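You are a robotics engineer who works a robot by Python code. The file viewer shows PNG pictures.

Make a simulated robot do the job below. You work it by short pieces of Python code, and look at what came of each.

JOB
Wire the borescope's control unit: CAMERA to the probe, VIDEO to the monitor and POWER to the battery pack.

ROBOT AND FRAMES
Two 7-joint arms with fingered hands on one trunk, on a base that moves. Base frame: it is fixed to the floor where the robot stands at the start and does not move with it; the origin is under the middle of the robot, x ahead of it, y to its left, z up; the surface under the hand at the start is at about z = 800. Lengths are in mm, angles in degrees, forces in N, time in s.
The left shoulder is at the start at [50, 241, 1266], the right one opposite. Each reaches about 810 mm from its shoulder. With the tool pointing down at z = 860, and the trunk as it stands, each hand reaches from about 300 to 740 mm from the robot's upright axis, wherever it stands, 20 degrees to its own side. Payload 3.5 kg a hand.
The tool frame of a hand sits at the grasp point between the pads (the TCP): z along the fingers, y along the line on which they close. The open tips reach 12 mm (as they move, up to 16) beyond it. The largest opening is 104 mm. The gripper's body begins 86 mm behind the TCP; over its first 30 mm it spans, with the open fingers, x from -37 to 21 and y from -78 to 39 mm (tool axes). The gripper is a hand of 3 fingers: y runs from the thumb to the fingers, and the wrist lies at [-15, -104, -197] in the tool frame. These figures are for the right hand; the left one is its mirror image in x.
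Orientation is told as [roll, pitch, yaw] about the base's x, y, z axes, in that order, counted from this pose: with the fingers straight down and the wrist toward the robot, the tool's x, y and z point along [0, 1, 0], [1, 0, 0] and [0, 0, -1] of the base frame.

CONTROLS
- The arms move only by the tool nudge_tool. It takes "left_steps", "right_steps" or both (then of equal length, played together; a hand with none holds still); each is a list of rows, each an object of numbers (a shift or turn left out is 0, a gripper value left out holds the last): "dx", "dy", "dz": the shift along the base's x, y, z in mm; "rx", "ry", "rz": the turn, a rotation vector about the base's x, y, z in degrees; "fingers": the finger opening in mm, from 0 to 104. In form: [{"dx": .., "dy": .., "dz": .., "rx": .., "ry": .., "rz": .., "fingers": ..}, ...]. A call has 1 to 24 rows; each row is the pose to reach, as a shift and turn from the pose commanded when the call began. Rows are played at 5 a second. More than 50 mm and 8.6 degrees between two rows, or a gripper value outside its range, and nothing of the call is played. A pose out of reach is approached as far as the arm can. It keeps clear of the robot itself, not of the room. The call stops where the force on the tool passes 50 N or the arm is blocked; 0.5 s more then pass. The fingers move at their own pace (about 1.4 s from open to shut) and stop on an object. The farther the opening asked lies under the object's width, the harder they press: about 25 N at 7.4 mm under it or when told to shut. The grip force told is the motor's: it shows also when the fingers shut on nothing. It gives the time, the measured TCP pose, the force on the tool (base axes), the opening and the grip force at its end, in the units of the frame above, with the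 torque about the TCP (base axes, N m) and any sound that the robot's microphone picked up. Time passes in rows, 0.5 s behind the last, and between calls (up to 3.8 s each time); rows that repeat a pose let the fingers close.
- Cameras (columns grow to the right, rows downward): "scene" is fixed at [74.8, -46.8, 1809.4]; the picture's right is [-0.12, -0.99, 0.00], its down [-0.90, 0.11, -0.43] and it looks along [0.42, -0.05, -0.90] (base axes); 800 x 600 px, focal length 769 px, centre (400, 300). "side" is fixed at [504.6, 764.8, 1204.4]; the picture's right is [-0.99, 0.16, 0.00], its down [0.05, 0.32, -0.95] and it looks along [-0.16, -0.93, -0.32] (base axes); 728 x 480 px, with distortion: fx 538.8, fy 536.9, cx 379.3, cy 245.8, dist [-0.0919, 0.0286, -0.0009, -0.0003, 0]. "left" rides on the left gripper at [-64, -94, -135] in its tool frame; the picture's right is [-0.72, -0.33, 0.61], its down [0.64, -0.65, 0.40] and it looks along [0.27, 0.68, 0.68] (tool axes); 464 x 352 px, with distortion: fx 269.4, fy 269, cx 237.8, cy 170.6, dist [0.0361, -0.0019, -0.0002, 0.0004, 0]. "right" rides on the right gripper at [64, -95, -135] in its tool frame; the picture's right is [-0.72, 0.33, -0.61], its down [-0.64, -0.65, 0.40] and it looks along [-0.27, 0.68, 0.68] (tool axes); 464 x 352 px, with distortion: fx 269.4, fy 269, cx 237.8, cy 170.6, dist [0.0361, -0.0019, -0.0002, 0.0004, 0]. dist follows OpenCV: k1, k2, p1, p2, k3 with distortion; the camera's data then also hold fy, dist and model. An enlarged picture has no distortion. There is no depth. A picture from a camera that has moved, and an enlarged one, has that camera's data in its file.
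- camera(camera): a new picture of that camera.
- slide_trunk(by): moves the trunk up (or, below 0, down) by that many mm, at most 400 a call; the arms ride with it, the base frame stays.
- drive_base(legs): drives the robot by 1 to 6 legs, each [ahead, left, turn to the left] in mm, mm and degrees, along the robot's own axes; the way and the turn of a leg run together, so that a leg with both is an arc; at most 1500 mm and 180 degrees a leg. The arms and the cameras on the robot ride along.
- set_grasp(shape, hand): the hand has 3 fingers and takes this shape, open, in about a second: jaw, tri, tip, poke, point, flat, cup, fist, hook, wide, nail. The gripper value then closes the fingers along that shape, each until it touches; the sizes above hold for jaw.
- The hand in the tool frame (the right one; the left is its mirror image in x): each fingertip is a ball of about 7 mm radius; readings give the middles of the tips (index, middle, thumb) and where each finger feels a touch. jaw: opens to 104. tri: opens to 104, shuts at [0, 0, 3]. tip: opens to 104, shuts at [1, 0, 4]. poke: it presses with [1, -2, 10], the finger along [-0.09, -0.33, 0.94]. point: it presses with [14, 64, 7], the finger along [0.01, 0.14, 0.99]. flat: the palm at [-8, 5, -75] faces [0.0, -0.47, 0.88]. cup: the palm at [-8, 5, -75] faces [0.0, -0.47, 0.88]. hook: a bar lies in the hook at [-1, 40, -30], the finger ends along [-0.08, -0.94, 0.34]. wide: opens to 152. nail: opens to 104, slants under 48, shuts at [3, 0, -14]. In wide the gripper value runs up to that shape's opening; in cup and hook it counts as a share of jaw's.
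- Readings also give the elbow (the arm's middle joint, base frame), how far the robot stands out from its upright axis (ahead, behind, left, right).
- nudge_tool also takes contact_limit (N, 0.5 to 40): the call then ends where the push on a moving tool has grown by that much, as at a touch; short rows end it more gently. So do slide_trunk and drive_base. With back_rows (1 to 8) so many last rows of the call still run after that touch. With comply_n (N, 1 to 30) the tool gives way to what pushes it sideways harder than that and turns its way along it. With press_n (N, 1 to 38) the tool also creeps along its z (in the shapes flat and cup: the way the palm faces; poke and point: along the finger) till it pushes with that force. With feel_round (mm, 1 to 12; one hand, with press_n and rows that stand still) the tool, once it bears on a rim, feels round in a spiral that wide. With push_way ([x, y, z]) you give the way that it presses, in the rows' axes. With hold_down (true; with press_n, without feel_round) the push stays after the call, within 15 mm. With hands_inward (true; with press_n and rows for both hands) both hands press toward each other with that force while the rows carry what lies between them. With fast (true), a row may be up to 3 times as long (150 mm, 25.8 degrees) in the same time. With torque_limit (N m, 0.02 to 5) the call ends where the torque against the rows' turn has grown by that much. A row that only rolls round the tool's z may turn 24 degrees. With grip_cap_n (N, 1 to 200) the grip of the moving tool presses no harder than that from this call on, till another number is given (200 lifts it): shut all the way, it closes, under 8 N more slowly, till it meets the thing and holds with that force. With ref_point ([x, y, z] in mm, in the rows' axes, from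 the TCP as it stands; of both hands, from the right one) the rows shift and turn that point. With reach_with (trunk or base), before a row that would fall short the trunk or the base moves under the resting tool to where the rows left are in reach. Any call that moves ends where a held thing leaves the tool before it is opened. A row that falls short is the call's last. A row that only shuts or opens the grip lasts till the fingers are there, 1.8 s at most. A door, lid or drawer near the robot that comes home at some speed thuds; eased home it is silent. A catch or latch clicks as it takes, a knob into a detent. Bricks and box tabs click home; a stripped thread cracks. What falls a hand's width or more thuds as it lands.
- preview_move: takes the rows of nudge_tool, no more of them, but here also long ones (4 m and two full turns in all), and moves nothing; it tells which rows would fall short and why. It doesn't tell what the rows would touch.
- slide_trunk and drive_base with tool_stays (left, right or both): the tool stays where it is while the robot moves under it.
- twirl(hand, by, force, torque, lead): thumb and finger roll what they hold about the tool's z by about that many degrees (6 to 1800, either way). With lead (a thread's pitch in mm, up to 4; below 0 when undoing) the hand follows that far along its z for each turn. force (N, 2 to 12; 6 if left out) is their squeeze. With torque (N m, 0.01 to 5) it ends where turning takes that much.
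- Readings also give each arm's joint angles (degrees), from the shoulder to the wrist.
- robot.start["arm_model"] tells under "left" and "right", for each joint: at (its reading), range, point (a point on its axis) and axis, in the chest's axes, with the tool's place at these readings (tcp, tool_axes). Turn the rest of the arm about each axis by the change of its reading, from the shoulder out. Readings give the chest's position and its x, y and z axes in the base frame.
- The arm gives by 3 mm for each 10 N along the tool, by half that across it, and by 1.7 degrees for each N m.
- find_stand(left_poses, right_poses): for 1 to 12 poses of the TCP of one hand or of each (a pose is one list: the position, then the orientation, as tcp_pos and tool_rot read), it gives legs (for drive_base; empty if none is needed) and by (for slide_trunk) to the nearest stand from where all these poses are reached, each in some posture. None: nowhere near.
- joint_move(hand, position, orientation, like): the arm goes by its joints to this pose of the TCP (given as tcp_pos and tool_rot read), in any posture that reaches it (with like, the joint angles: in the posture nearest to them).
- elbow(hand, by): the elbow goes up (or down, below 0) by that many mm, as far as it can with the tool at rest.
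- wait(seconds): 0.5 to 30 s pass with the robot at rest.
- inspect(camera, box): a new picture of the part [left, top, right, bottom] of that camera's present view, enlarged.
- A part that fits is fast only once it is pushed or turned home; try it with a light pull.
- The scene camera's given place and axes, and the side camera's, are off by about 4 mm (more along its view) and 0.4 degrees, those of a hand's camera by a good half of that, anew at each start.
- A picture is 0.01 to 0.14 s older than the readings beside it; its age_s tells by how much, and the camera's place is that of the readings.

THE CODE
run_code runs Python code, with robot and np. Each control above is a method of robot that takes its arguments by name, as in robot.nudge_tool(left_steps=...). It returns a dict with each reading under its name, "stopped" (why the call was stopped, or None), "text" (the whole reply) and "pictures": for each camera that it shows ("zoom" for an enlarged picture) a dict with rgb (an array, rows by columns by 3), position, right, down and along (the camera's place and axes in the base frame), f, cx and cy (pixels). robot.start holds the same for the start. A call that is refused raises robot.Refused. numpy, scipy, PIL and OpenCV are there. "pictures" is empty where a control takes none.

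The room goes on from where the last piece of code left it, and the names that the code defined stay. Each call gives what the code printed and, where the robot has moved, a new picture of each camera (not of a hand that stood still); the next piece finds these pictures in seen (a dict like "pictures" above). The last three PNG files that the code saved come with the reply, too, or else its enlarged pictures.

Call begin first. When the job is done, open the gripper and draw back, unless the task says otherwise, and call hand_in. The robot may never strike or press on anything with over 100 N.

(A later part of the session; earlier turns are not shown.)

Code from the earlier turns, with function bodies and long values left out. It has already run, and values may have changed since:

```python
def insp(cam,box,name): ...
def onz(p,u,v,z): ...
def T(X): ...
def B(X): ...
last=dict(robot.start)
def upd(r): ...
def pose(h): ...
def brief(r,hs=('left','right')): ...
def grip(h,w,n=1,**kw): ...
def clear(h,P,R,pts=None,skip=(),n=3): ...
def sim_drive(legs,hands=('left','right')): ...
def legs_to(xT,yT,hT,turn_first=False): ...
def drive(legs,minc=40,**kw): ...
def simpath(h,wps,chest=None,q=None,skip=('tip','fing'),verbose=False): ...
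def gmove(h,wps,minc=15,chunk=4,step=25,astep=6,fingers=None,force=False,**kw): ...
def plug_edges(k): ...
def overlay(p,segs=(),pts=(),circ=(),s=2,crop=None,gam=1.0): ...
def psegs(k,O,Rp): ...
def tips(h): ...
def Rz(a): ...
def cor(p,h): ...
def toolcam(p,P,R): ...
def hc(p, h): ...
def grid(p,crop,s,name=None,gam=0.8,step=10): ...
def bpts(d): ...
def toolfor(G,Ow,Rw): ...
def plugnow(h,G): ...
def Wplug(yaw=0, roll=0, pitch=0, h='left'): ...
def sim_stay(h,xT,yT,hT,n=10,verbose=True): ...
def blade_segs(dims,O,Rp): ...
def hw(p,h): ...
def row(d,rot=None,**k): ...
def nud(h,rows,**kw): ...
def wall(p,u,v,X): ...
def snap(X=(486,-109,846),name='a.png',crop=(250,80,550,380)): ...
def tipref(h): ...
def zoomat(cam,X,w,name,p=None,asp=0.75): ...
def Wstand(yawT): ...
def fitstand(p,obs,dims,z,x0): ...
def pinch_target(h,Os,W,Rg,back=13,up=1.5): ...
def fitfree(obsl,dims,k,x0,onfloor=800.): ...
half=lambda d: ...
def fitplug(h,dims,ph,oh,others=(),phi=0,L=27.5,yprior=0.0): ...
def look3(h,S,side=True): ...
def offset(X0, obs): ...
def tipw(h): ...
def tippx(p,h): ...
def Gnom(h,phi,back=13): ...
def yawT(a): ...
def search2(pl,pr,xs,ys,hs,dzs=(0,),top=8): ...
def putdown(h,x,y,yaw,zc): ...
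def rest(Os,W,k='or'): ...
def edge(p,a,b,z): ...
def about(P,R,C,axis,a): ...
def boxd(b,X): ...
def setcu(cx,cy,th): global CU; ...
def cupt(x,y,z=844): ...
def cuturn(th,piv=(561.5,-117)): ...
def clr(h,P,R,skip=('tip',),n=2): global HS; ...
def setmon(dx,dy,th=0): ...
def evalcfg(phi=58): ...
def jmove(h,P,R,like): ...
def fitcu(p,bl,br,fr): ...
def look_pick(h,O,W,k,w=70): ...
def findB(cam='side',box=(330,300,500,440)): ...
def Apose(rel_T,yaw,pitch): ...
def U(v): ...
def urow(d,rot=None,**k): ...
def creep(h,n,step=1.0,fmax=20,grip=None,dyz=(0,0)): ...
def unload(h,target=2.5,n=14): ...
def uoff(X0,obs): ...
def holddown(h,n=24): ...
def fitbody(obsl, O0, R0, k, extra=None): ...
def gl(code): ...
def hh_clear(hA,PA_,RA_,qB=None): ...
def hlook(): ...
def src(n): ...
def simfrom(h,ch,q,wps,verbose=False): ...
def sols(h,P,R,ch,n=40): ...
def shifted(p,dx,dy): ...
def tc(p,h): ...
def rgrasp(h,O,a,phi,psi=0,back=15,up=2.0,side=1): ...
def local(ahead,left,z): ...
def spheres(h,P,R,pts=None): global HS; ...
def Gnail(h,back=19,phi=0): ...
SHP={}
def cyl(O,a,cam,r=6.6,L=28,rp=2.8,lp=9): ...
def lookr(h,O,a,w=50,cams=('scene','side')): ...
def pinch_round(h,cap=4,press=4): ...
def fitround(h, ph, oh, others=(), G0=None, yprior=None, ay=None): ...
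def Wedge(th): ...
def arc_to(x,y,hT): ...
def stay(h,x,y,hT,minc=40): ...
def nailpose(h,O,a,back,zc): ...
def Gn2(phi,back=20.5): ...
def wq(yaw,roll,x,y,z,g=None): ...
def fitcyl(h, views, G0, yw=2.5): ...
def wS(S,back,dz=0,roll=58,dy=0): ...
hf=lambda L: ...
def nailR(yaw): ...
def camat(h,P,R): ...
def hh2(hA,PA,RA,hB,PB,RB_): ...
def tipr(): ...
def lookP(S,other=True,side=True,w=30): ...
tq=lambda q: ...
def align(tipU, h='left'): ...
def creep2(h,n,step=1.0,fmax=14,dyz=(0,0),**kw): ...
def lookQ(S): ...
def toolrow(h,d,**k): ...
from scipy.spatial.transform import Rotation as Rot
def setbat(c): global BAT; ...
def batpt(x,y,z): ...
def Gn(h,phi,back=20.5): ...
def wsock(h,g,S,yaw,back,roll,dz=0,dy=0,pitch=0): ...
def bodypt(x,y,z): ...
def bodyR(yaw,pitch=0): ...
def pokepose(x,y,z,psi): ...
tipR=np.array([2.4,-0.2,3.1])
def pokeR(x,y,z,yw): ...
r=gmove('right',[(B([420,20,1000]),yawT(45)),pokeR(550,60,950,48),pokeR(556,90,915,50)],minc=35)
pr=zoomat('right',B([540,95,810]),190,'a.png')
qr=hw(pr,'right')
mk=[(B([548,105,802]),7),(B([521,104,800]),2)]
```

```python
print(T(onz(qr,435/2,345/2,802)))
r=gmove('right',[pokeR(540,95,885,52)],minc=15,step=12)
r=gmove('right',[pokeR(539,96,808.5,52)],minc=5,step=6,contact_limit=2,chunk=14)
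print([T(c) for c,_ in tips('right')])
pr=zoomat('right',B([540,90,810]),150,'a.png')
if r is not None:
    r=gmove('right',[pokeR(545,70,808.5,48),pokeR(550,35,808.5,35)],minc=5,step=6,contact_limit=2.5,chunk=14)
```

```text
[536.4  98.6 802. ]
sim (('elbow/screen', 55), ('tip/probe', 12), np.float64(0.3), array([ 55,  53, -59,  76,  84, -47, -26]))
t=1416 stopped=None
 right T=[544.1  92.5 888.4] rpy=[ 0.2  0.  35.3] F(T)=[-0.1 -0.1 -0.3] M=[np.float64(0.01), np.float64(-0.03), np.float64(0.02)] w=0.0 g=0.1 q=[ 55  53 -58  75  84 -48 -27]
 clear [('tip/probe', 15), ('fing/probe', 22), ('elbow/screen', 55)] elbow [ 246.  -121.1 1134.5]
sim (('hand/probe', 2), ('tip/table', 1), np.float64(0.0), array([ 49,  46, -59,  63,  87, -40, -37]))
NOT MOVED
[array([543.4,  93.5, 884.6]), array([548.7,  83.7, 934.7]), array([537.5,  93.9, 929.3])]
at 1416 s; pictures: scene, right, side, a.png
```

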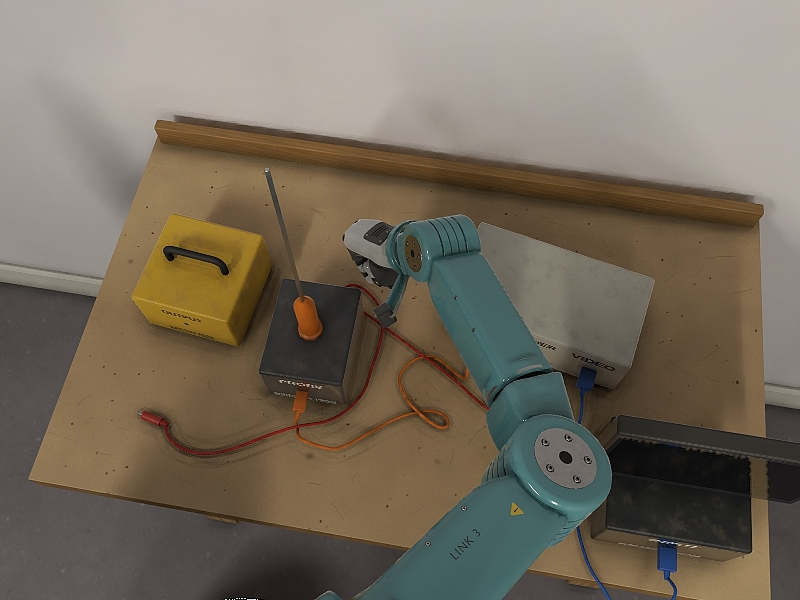

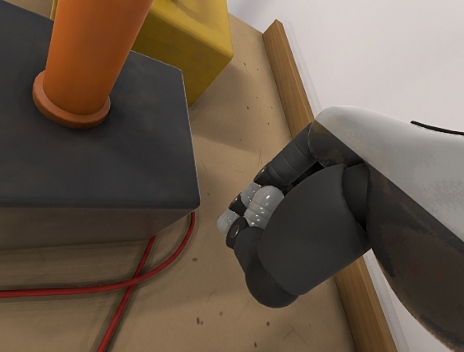

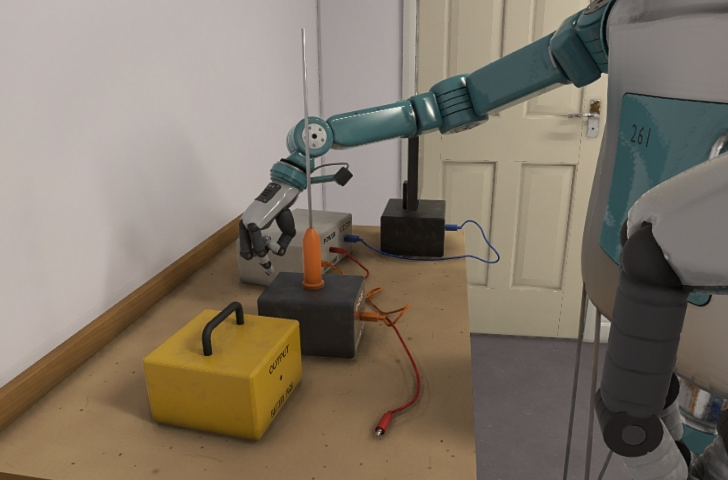

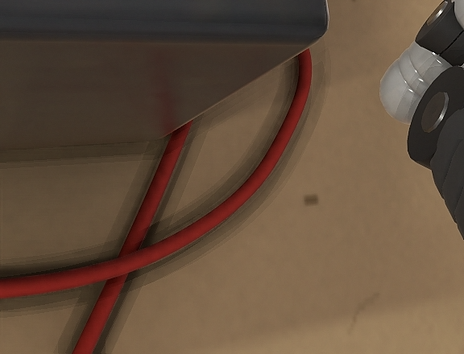

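```python
def pokeR(x,y,z,yw,ln=0):
    R=yawT(yw)@Rot.from_euler('y',ln,degrees=True).as_matrix(); return B([x,y,z])-R@tipR,R
print(clear('right',*pokeR(537,97,808.5,52,7),n=5))
r=gmove('right',[pokeR(539,95,880,52,7)],minc=15,step=12)
r=gmove('right',[pokeR(537,97,808.5,52,7)],minc=5,step=6,contact_limit=2,chunk=14)
print([T(c) for c,_ in tips('right')])
pr=zoomat('right',B([540,90,810]),150,'a.png')
if r is not None:
    r=gmove('right',[pokeR(545,70,808.5,48,3),pokeR(552,40,808.5,35)],minc=5,step=6,contact_limit=2.5,chunk=14)
```

```text
[('tip/table', 1), ('hand/probe', 9), ('tip/probe', 9), ('fing/probe', 12), ('fing/table', 14)]
sim (('elbow/screen', 55), ('tip/probe', 11), np.float64(0.0), array([ 55,  50, -56,  67,  93, -52, -34]))
t=1417 stopped=None
 right T=[541.5  94.1 882.5] rpy=[ 6.8 -0.2 35.3] F(T)=[-0.6 -0.2 -0.2] M=[np.float64(0.03), np.float64(0.02), np.float64(-0.02)] w=0.0 g=0.1 q=[ 55  50 -56  68  93 -52 -34]
 clear [('tip/probe', 12), ('fing/probe', 19), ('elbow/screen', 56)] elbow [ 251.6 -112.5 1128.6]
sim (('hand/probe', 8), ('tip/table', 1), np.float64(0.0), array([ 50,  43, -55,  54,  96, -47, -45]))
t=1420 stopped=None
 right T=[539.1  93.9 812.4] rpy=[ 7.2  0.3 35.3] F(T)=[ 0.1 -0.1 -0.3] M=[np.float64(0.01), np.float64(0.0), np.float64(0.01)] w=0.0 g=0.2 q=[ 50  43 -54  55  95 -48 -45]
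 clear [('tip/table', 2), ('hand/probe', 9), ('tip/probe', 9)] elbow [ 251.   -81.2 1100. ]
[array([538.1,  95.2, 808.8]), array([548.3,  81.9, 857.2]), array([536.7,  92.5, 853.8])]
sim (('hand/cu', 12), ('tip/table', 1), np.float64(0.0), array([ 47,  51, -59,  66,  78, -35, -16]))
t=1423 stopped=None
 right T=[552.9  39.3 811.9] rpy=[ 0.2 -0.2 18.7] F(T)=[0.1 0.1 0.2] M=[np.float64(0.02), np.float64(-0.01), np.float64(0.01)] w=0.0 g=0.1 q=[ 48  52 -60  66  78 -34 -16]
 clear [('tip/table', 1), ('hand/cu', 12), ('fing/table', 14)] elbow [ 231.8 -123.1 1111.6]
at 1423 s; pictures: scene, right, side, a.png
```

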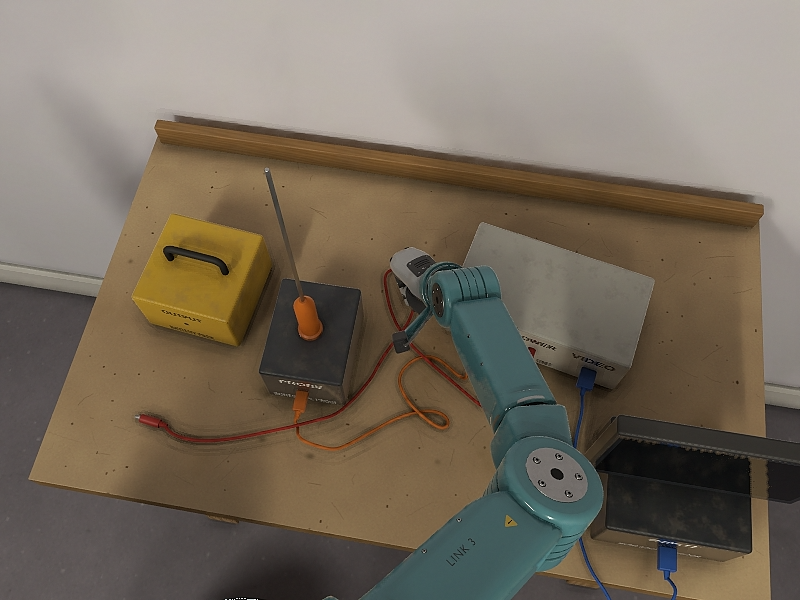

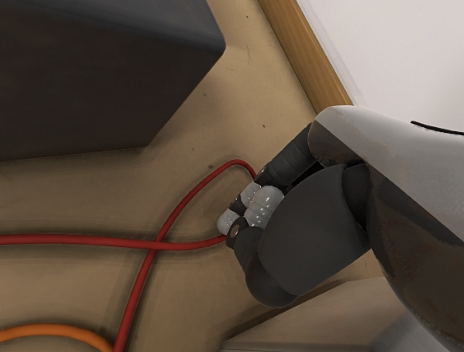

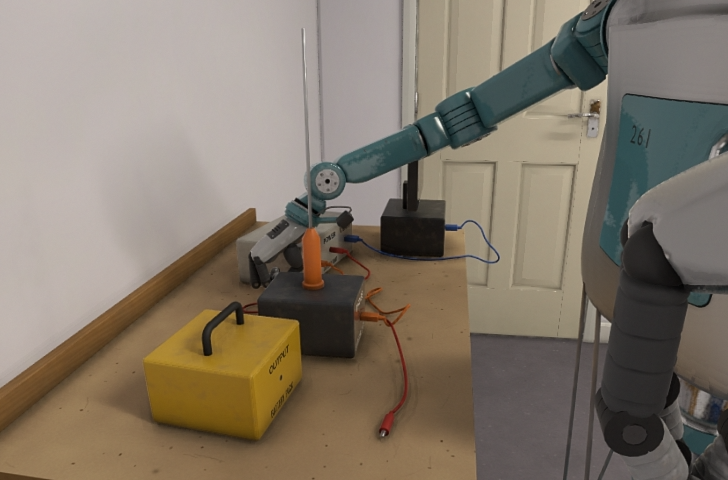

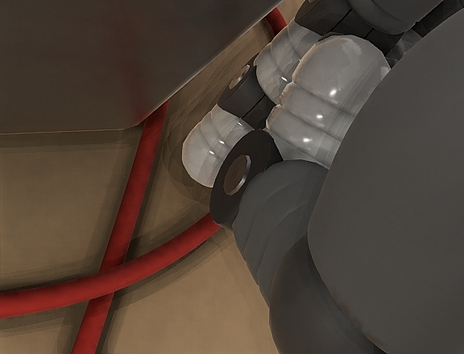

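```python
P,R=pose('right')
r=gmove('right',[(P+B([0,4,15]),R),(B([575,55,935]),yawT(25))],minc=8,step=15)
r=upd(robot.set_grasp(shape='tip',hand='right')); r=grip('right',20,4,grip_cap_n=10); print(r['right_fingertips']); SHP.clear()
r=gmove('right',[(B([600,45,885]),yawT(25))],minc=15)
pr=zoomat('right',B([560,60,802]),190,'a.png'); qr=hw(pr,'right'); grid(pr,(0,0,464,354),2,'a.png',gam=0.7)
```

```text
sim (('hand/cu', 27), ('tip/table', 16), np.float64(0.5), array([ 59,  57, -59,  82,  64, -51,  13]))
t=1426 stopped=None
 right T=[574.9  55.8 934.7] rpy=[-0.1  0.2  8. ] F(T)=[ 0.2 -0.2 -0.4] M=[np.float64(0.04), np.float64(0.0), np.float64(-0.02)] w=0.0 g=0.2 q=[ 59  57 -59  81  63 -50  13]
 clear [('cam/rod', 55), ('elbow/screen', 61), ('tip/probe', 70)] elbow [ 242.8 -139.2 1157.6]
[[0.5, 15.7, 3.5], [-8.9, -4.0, -46.3], [-0.1, -16.9, 2.8]]
sim (('elbow/screen', 58), ('fing/cu', 56), np.float64(0.0), array([ 58,  50, -60,  66,  68, -44,   2]))
t=1430 stopped=None
 right T=[601.2  44.8 883.9] rpy=[0.  0.1 8.1] F(T)=[-0.1 -0.3 -0.5] M=[np.float64(0.02), np.float64(0.0), np.float64(0.0)] w=20.6 g=0.1 q=[ 57  50 -59  65  67 -44   2]
 clear [('fing/cu', 56), ('elbow/screen', 59), ('tip/cu', 61)] elbow [ 253.1 -108.1 1138.5]
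at 1430 s; pictures: scene, right, side, a.png
```

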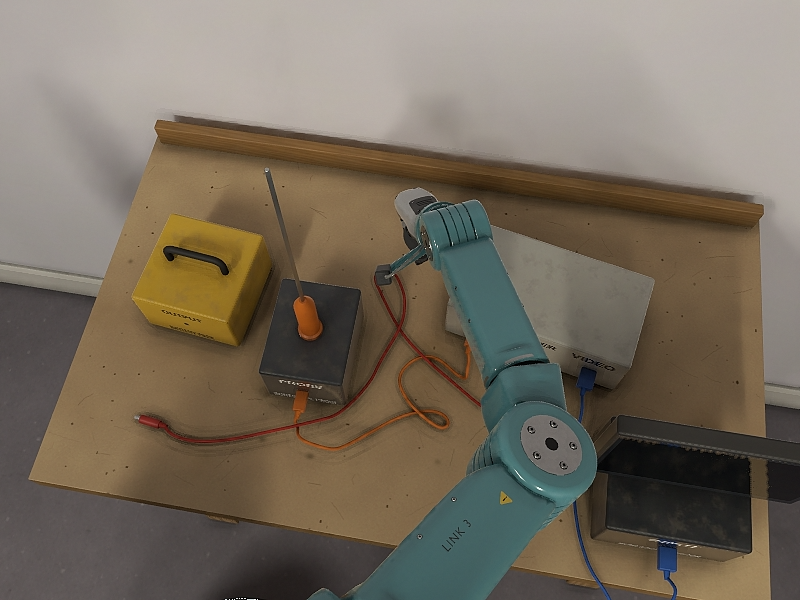

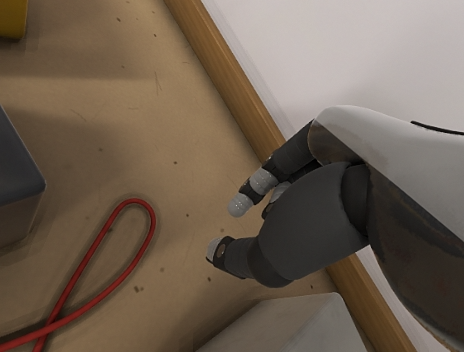

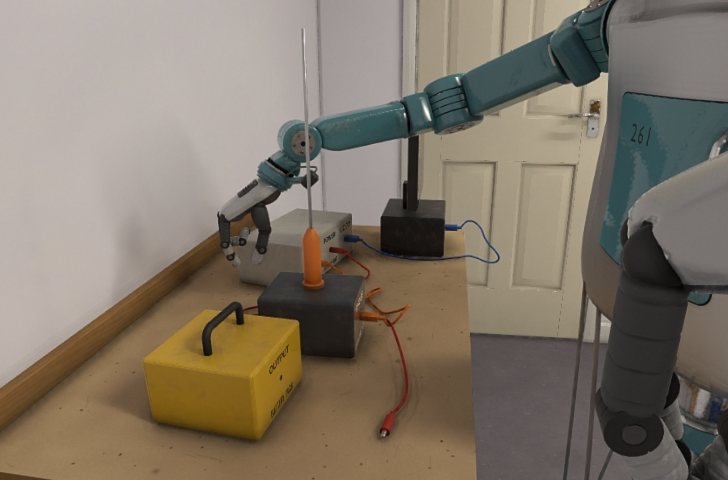

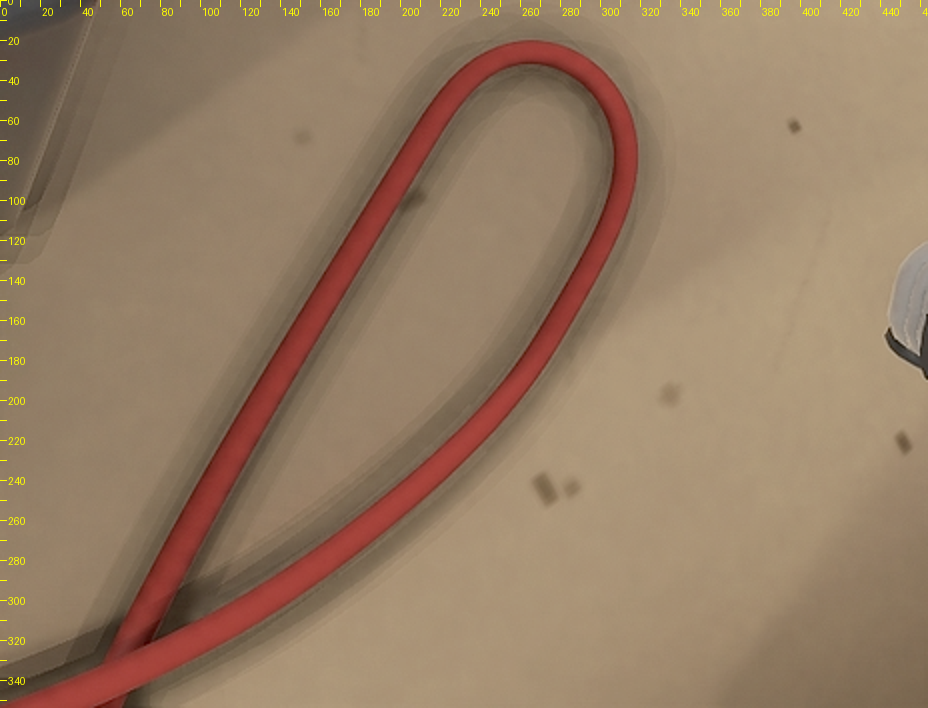

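```python
pts_=[T(onz(qr,*uv,802)) for uv in [(240,33),(265,25),(290,35),(308,55),(313,80),(200,90),(295,125),(65,330)]]; print(pts_)
ap=np.array(pts_[2]); d=ap-(np.array(pts_[5])+np.array(pts_[6]))/2; yw=np.degrees(np.arctan2(d[1],d[0])); print(ap,yw)
Rk=yawT(yw); Pk=B([ap[0],ap[1],812.5])-Rk@np.array([0,1.5,0])
print(clear('right',Pk,Rk,n=5),simpath('right',[(Pk+B([0,0,30]),Rk),(Pk,Rk),(B([520,55,835]),yawT(28)),(B([455,48,835]),yawT(25))]))
r=gmove('right',[(Pk+B([0,0,60]),Rk),(Pk+B([0,0,14]),Rk)],minc=12,step=12)
P,R=pose('right'); pb=insp('right',[139,140,299,270],'b.png'); q=hw(pb,'right'); overlay(q,[],circ=tips('right')+[(c-B([0,0,14]),7) for c,_ in tips('right')[::2]],gam=0.8).save('b.png')
```

```text
[array([583.9,  99.9, 802. ]), array([592.6,  98.9, 802. ]), array([598.4,  92.1, 802. ]), array([600.4,  83.2, 802. ]), array([597.4,  74.8, 802. ]), array([564.5,  89.1, 802. ]), array([584.3,  65. , 802. ]), array([510.2,  51.6, 802. ])]
[598.4  92.1 802. ] 32.048865381765
[('tip/table', 2), ('fing/table', 15), ('cam/phandle', 27), ('hand/probe', 36), ('cam/probe', 37)] (('cam/phandle', 27), ('tip/table', 2), np.float64(0.4), array([ 34,  67, -57, 102,  40, -38,  38]))
sim (('cam/phandle', 27), ('tip/table', 16), np.float64(0.0), array([ 55,  40, -60,  55,  71, -38, -11]))
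t=1434 stopped=None
 right T=[595.9  90.7 825.7] rpy=[-0.1  0.  15.7] F(T)=[ 0.8 -0.2  0.1] M=[np.float64(0.01), np.float64(0.01), np.float64(0.02)] w=20.6 g=0.1 q=[ 55  40 -59  55  71 -38 -11]
 clear [('tip/table', 16), ('cam/phandle', 28), ('fing/table', 28)] elbow [ 264.2  -68.9 1106. ]
at 1434 s; pictures: scene, right, side, b.png
```

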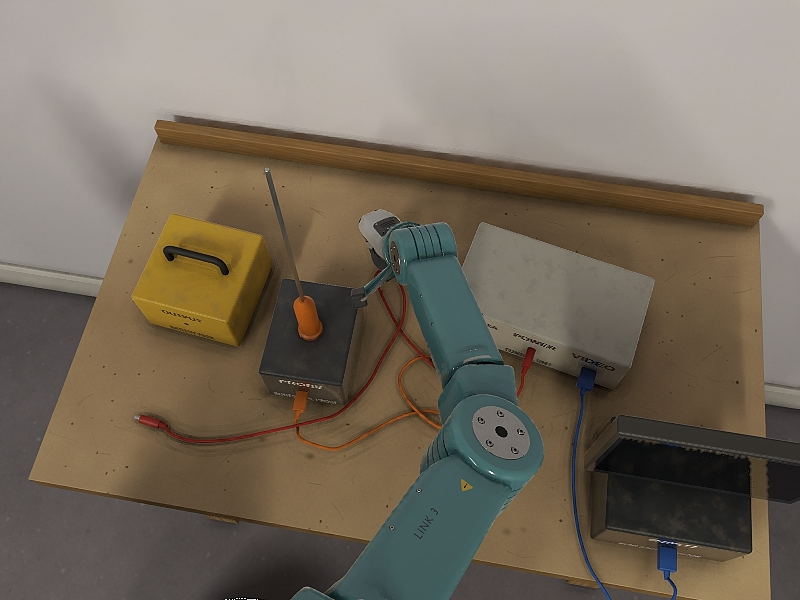

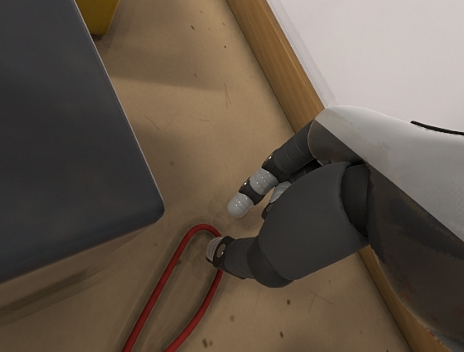

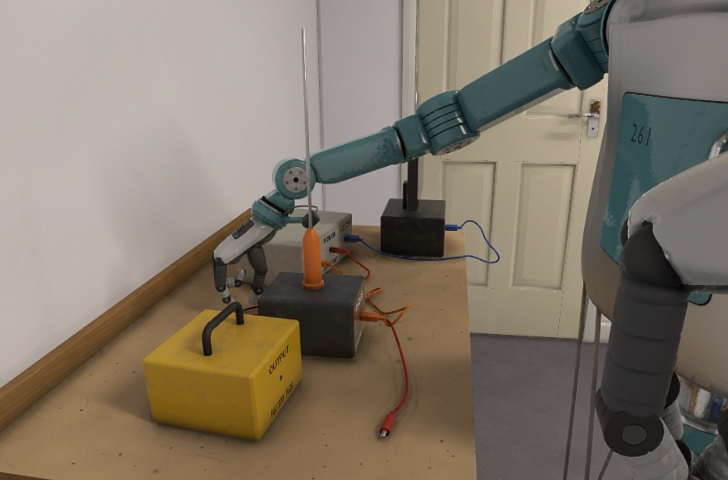

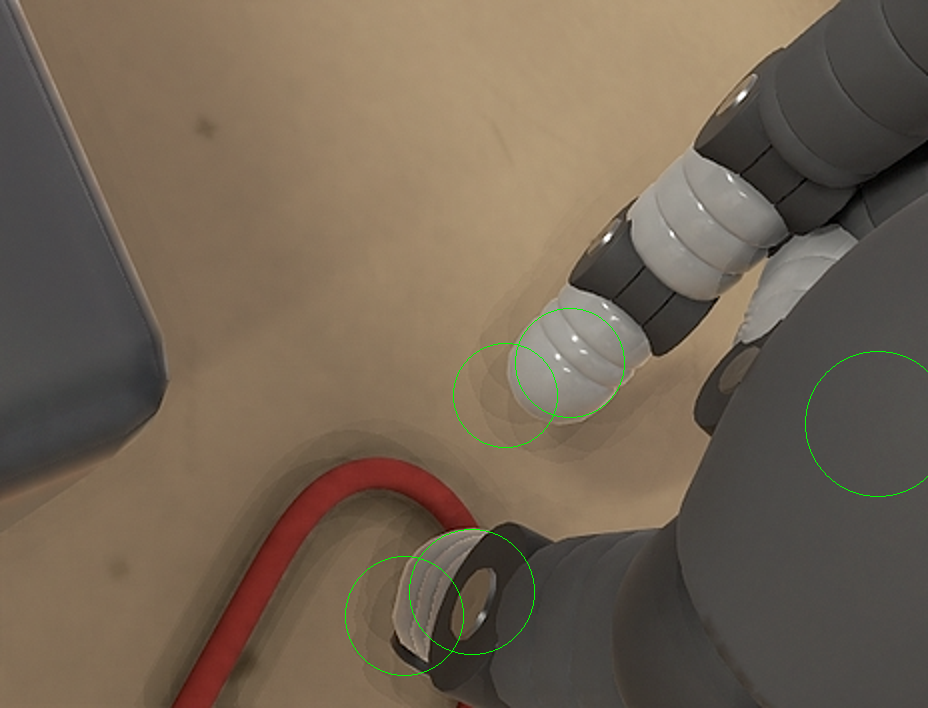

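```python
r=pinch_round('right',cap=8,press=3)
pb=insp('right',[139,140,299,270],'b.png')
```

```text
t=1438 stopped=stopped in row 18 (right hand): the force on the tool changed by as much as was asked; the commanded pose now lies on the row's line, as far along as the tool got
 right T=[594.2  89.2 811.5] rpy=[-0.1 -0.1 15.7] F(T)=[ 0.2 -0.8  0.2] M=[np.float64(-0.01), np.float64(-0.03), np.float64(0.01)] w=21.0 g=0.1 q=[ 54  39 -59  52  72 -37 -14]
   right_touch [[2.8, 17.4, 13.0], None, None]
[array([609.5,  98.5, 807.8]), array([595.5,  79.5, 857.8]), array([580. ,  80.1, 808.7])]
t=1441 stopped=None
 right T=[595.2  90.5 812.6] rpy=[-0.1  0.  15.7] F(T)=[-2.3 -0.7  2.8] M=[np.float64(0.01), np.float64(0.02), np.float64(-0.02)] w=0.1 g=8.2 q=[ 54  39 -58  52  72 -37 -14]
   right_mean force [-0.8  0.   3.1]
[[1.7, 1.8, 3.2], [-8.9, -3.2, -57.8], [-0.9, -4.7, 3.5]] [array([595.9,  92.9, 809.4]), array([597.2,  81.4, 870.4]), array([591.8,  87.3, 809.1])]
t=1443 stopped=None
 right T=[595.3  91.5 823.4] rpy=[-0.1 -0.1 15.7] F(T)=[-0.2  0.6 -0.1] M=[np.float64(0.02), np.float64(0.04), np.float64(-0.02)] w=0.1 g=8.1 q=[ 54  40 -58  55  70 -38 -11]
   right_mean force [ 0.   0.2 -0. ]
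[[2.4, 3.0, 4.4], [-9.9, -3.7, -56.1], [-1.0, -5.4, 1.8]]
at 1443 s; pictures: scene, right, side, b.png
```

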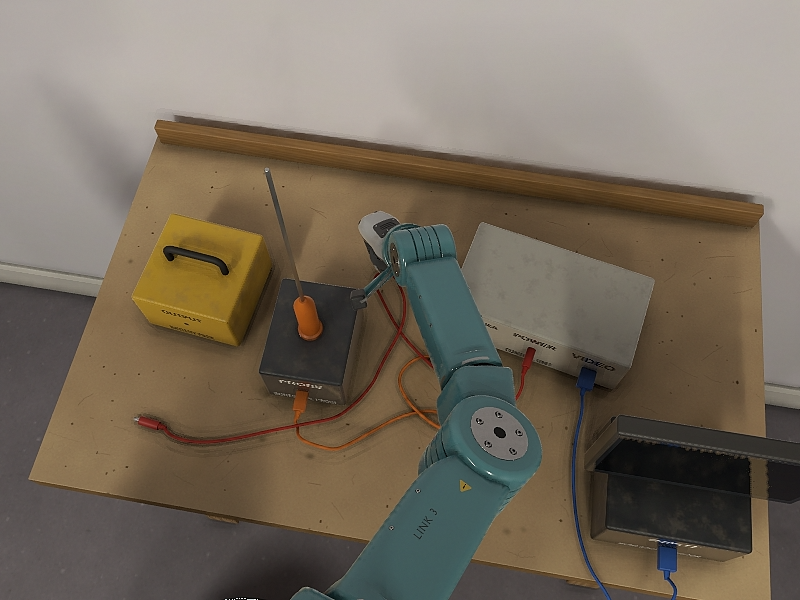

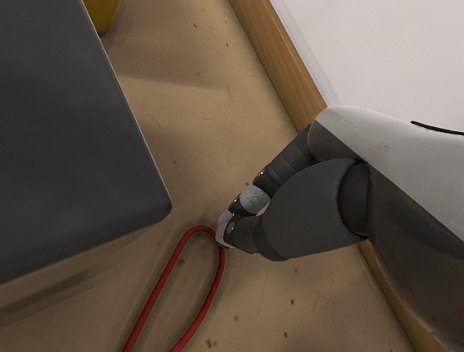

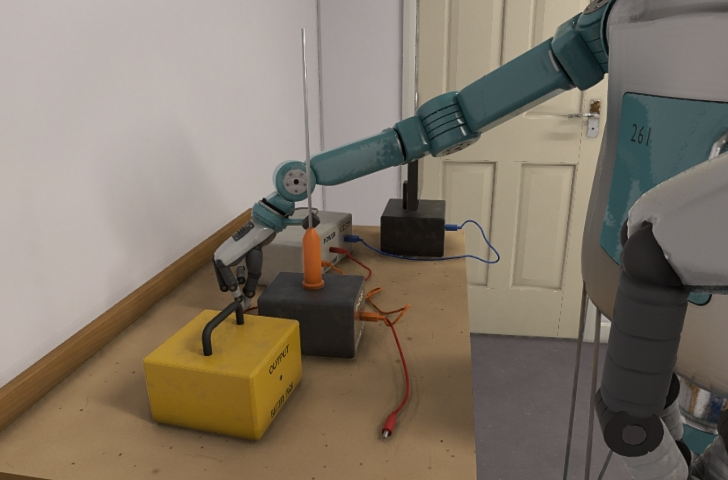

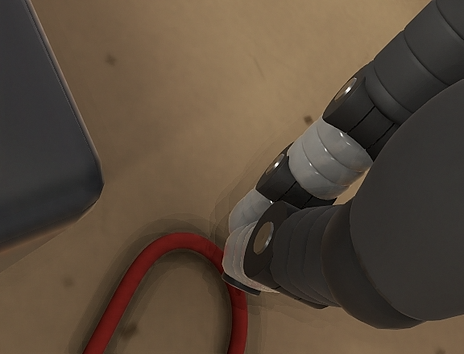

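```python
r=nud('right',[row([min(2.5,0.5*i),min(1.5,0.3*i),-1.0*i],fingers=0) for i in range(1,17)],contact_limit=1.5)
dT=np.array([520-597,55-92,0.]); 
r=nud('right',[row([0,0,0],fingers=0)]*2+[row(dT*k/18,fingers=0) for k in range(1,10)],press_n=2)
pb=insp('right',[100,140,320,330],'b.png')
```

```text
t=1448 stopped=stopped in row 12 (right hand): the force on the tool changed by as much as was asked; the commanded pose now lies on the row's line, as far along as the tool got
 right T=[598.3  92.4 814.2] rpy=[-0.1  0.  15.7] F(T)=[-0.2  0.1  1.7] M=[np.float64(0.0), np.float64(0.01), np.float64(0.02)] w=0.1 g=8.1 q=[ 54  38 -58  51  72 -37 -14]
t=1451 stopped=None
 right T=[559.2  72.7 813.7] rpy=[-0.1 -0.1 15.7] F(T)=[ 0.8 -0.1  2.1] M=[np.float64(-0.01), np.float64(-0.02), np.float64(0.01)] w=0.1 g=8.3 q=[ 48  47 -58  67  66 -36  -4]
at 1451 s; pictures: scene, right, side, b.png
```

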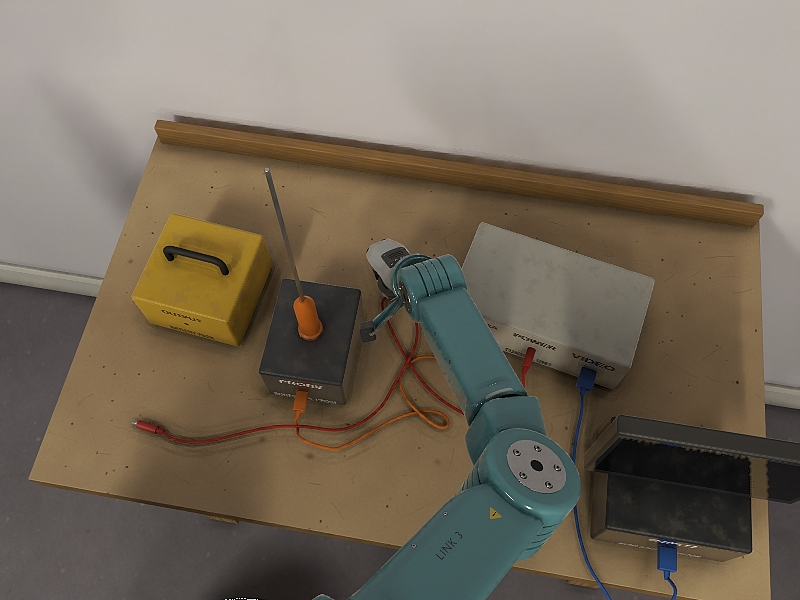

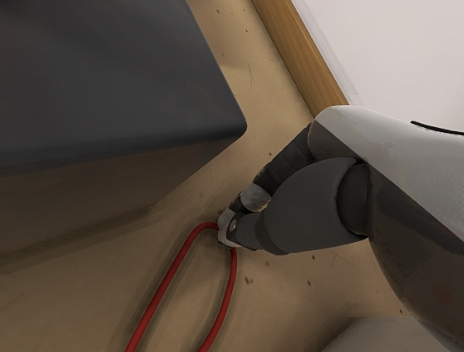

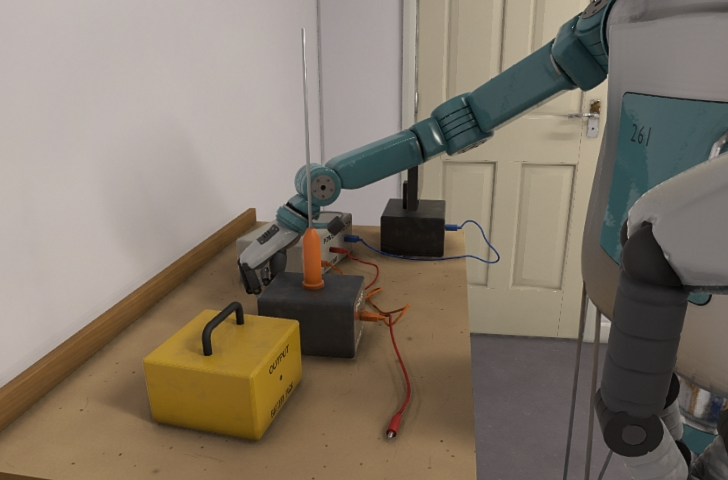

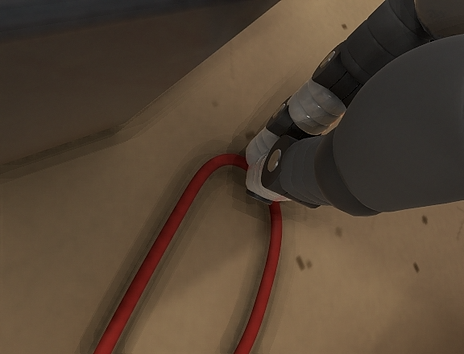

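```python
P,R=pose('right'); Pt=T(P)
print(clear('right',B([482,54,813]),R,n=4,skip=('tip',)))
dT=np.array([520-Pt[0],58-Pt[1],0.])
r=nud('right',[row(dT*k/9,fingers=0) for k in range(1,10)],press_n=2)
dT=np.array([-40,-4,0.])
r=nud('right',[row(dT*k/9,fingers=0) for k in range(1,10)],press_n=2)
r=nud('right',[row([0,0,d],fingers=0) for d in (4,10,25,50,80,110)])
pa=insp('scene',[250,270,560,470],'a.png')
```

```text
[('fing/probe', 8), ('fing/table', 16), ('hand/probe', 26), ('hand/cu', 52)]
t=1455 stopped=None
 right T=[521.   59.7 813.1] rpy=[-0.2  0.  15.7] F(T)=[1.7 0.2 2. ] M=[np.float64(0.0), np.float64(0.01), np.float64(0.01)] w=0.1 g=7.9 q=[ 42  55 -57  79  60 -35   5]
t=1457 stopped=None
 right T=[480.6  54.9 813.5] rpy=[-0.3  0.  15.7] F(T)=[1.1 0.4 3. ] M=[np.float64(-0.01), np.float64(-0.04), np.float64(-0.05)] w=0.1 g=8.1 q=[ 35  60 -56  90  53 -34  16]
t=1459 stopped=None
 right T=[479.7  52.9 921.7] rpy=[-0.2  0.1 15.7] F(T)=[0.6 0.5 0.1] M=[np.float64(0.0), np.float64(0.03), np.float64(-0.01)] w=0.1 g=8.0 q=[ 41  70 -50 104  60 -47  18]
at 1459 s; pictures: scene, right, side, a.png
```

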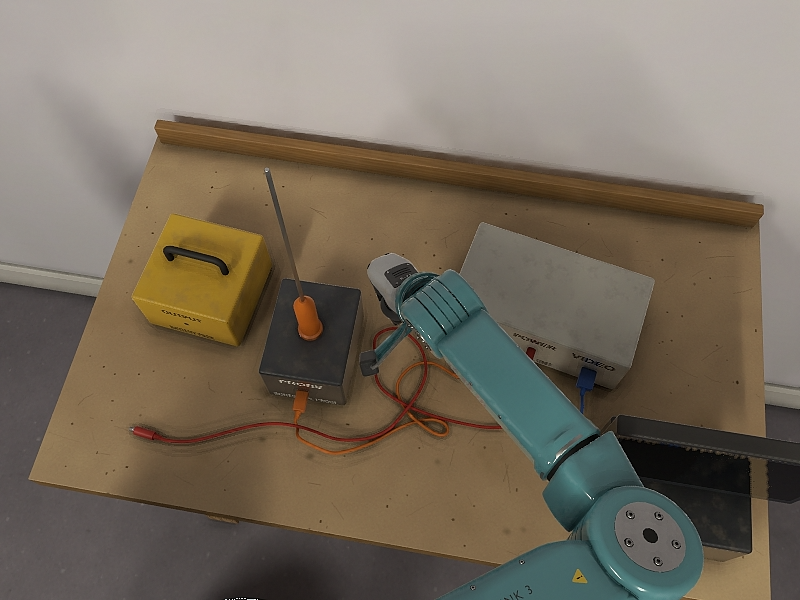

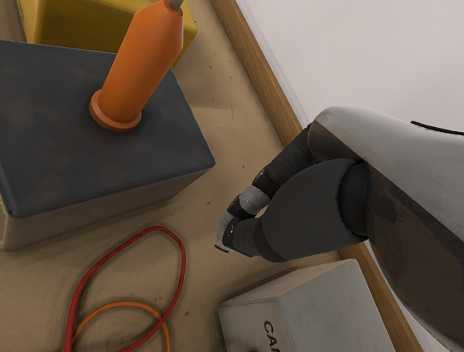

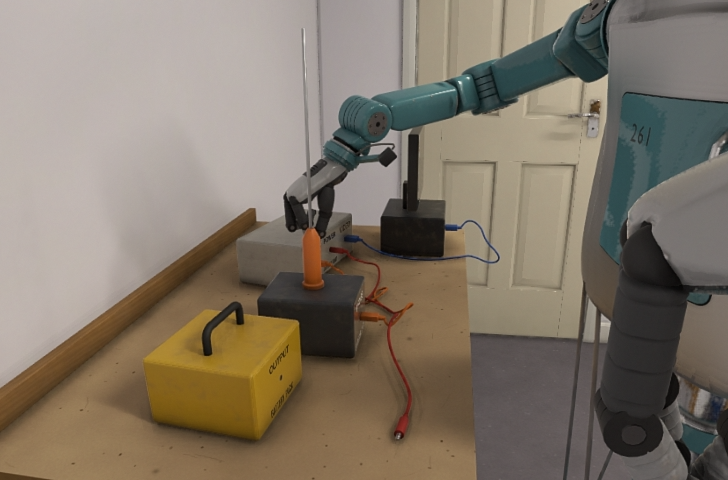

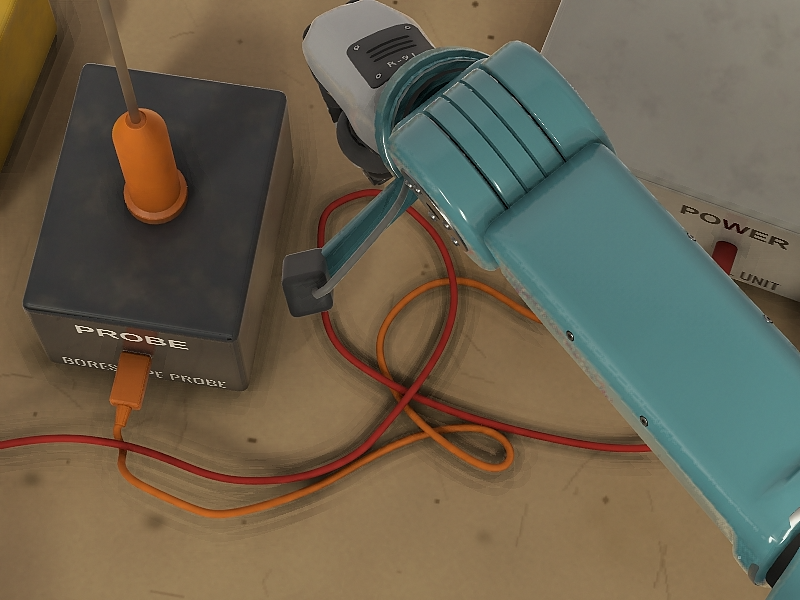

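```python
r=gmove('right',[(B([400,30,1000]),yawT(40)),(B([290,50,1030]),yawT(45))],minc=35)
r=upd(robot.set_grasp(shape='nail',hand='right')); r=grip('right',24,4,grip_cap_n=8); print(r['right_fingertips'],r['right_width'])
pa=insp('scene',[100,395,200,470],'a.png')
r=drive(arc_to(-150,490,-5),minc=60)
brief(last)
```

```text
sim (('fore/screen', 79), ('tip/probe', 57), np.float64(27.9), array([ 40, 108, -51, 139,  92, -33,   3]))
NOT MOVED
[[2.8, 19.2, -13.9], [-9.2, -3.9, -46.3], [3.0, -20.5, -16.1]] 25.6
legs [[-40.  226.8 -20.7]] {'left': ('tip/table', 363), 'right': ('fing/probe', 40), 'torso': ('table', 181)}
NOT DRIVEN
t=1464 stopped=None
 left T=[ 177.4  736.5 1079.3] rpy=[  0.1  -0.1 -21.2] F(T)=[ 0.6 -0.  -0.8] M=[np.float64(-0.01), np.float64(-0.01), np.float64(-0.01)] w=0.1 g=19.7 q=[ 43 106 -42 129  90 -44  12]
 right T=[479.8  53.1 921.6] rpy=[-0.2  0.1 15.7] F(T)=[ 0.5 -0.4 -1.3] M=[np.float64(-0.02), np.float64(-0.01), np.float64(0.01)] w=25.6 g=0.1 q=[ 41  70 -50 104  60 -47  18]
at 1464 s; pictures: scene, right, side, a.png
```

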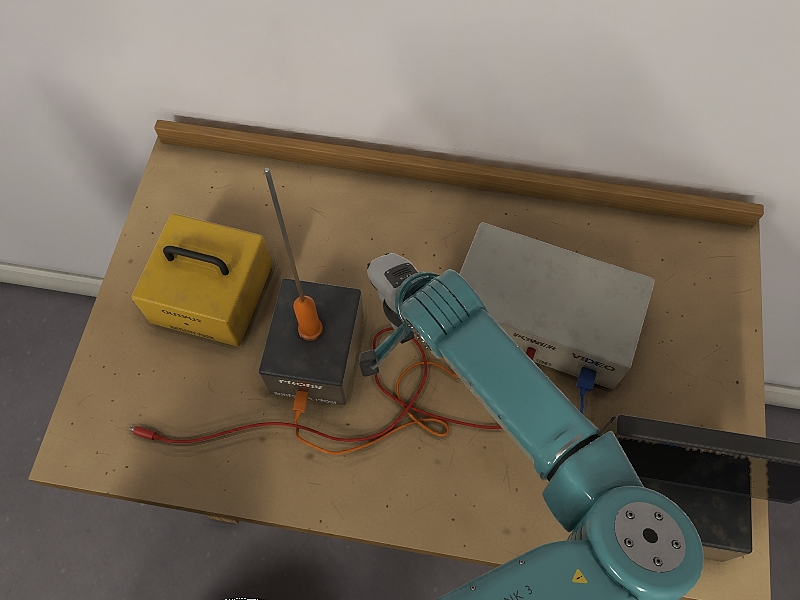

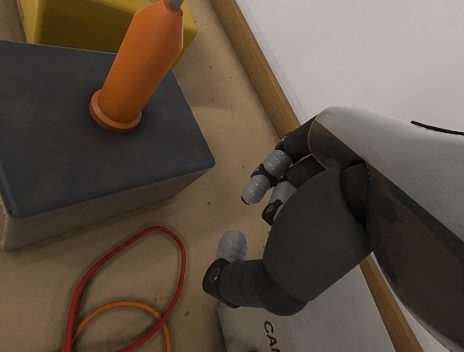

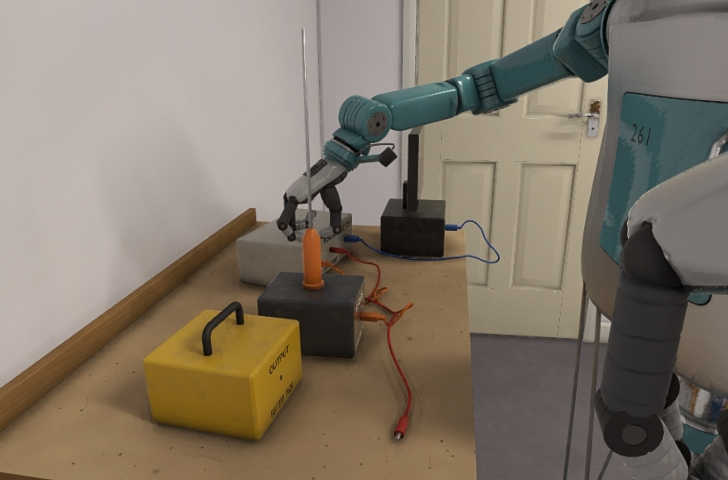

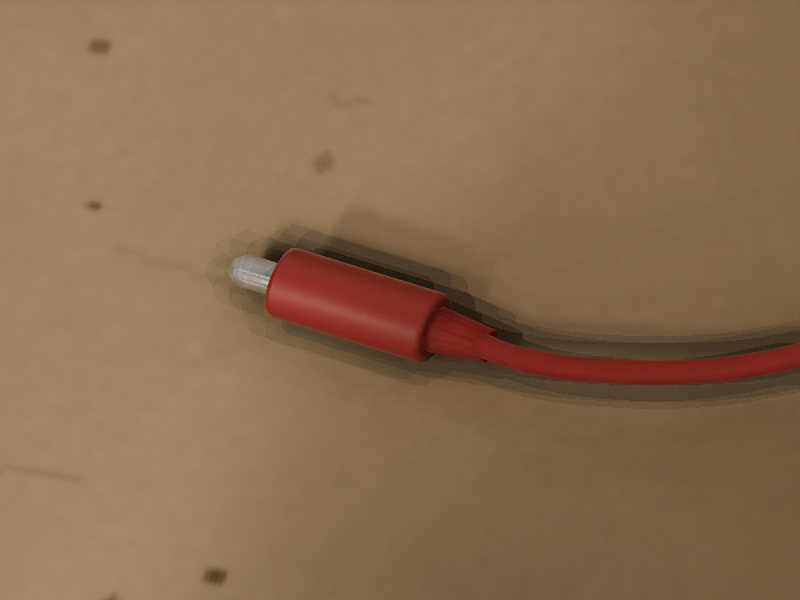

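```python
r=gmove('right',[(B([420,35,1000]),yawT(40)),(B([345,45,1020]),yawT(45))],minc=35)
if r is not None:
    r=drive(arc_to(-150,490,-5),minc=60); brief(last)
f=onz(pa,280,281,805.9); b_=onz(pa,438,328,805.9); print(T(f),T(b_),np.linalg.norm(f-b_))
O2=f+B([1,5,0]); a2=(f-b_)/np.linalg.norm(f-b_); al2=np.degrees(np.arctan2(T(a2*100)[1],T(a2*100)[0])); print(al2)
Pn,Rn=nailpose('right',O2,a2,21,807)
print(simpath('right',[(Pn+B([0,-60,130]),yawT(10)),(Pn+B([0,0,60]),Rn),(Pn,Rn)]))
```

```text
sim (('fore/screen', 78), ('fing/probe', 61), np.float64(0.0), array([ 40, 101, -49, 136,  77, -38,  15]))
t=1468 stopped=None
 right T=[ 344.9   48.7 1019.5] rpy=[-0.1 -0.4 28.4] F(T)=[ 0.4 -0.2  0.4] M=[np.float64(0.02), np.float64(-0.01), np.float64(0.0)] w=25.6 g=0.1 q=[ 40 101 -49 136  76 -38  16]
 clear [('fing/rod', 103), ('fing/phandle', 112), ('hand/rod', 123)] elbow [ 102.8 -239.5 1293.5]
legs [[-40.  226.8 -20.7]] {'left': ('tip/table', 363), 'right': ('fing/rod', 112), 'torso': ('table', 181)}
base [-148.8  487.     0. ] -5.599999999999998 None
t=1470 stopped=None
 left T=[ 263.5  834.3 1079.4] rpy=[  0.2  -0.2 -41.7] F(T)=[ 0.3 -0.7 -0.4] M=[np.float64(0.03), np.float64(0.0), np.float64(0.02)] w=0.1 g=19.9 q=[ 43 106 -42 129  90 -44  12]
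 right T=[ 178.5  131.2 1020.2] rpy=[ 0.  -0.4  7.8] F(T)=[0.3 0.2 0.1] M=[np.float64(0.0), np.float64(-0.01), np.float64(-0.01)] w=25.6 g=0.1 q=[ 40 100 -49 136  76 -38  16]
[303.5 371.7 805.9] [300.2 343.3 805.9] 28.601821786262065
83.20691876404467
(('hand/table', 64), ('fing/table', -1), np.float64(0.0), array([ 35,  24, -65,  98,   3, -74,  68]))
at 1470 s; pictures: scene, right, left, side
```

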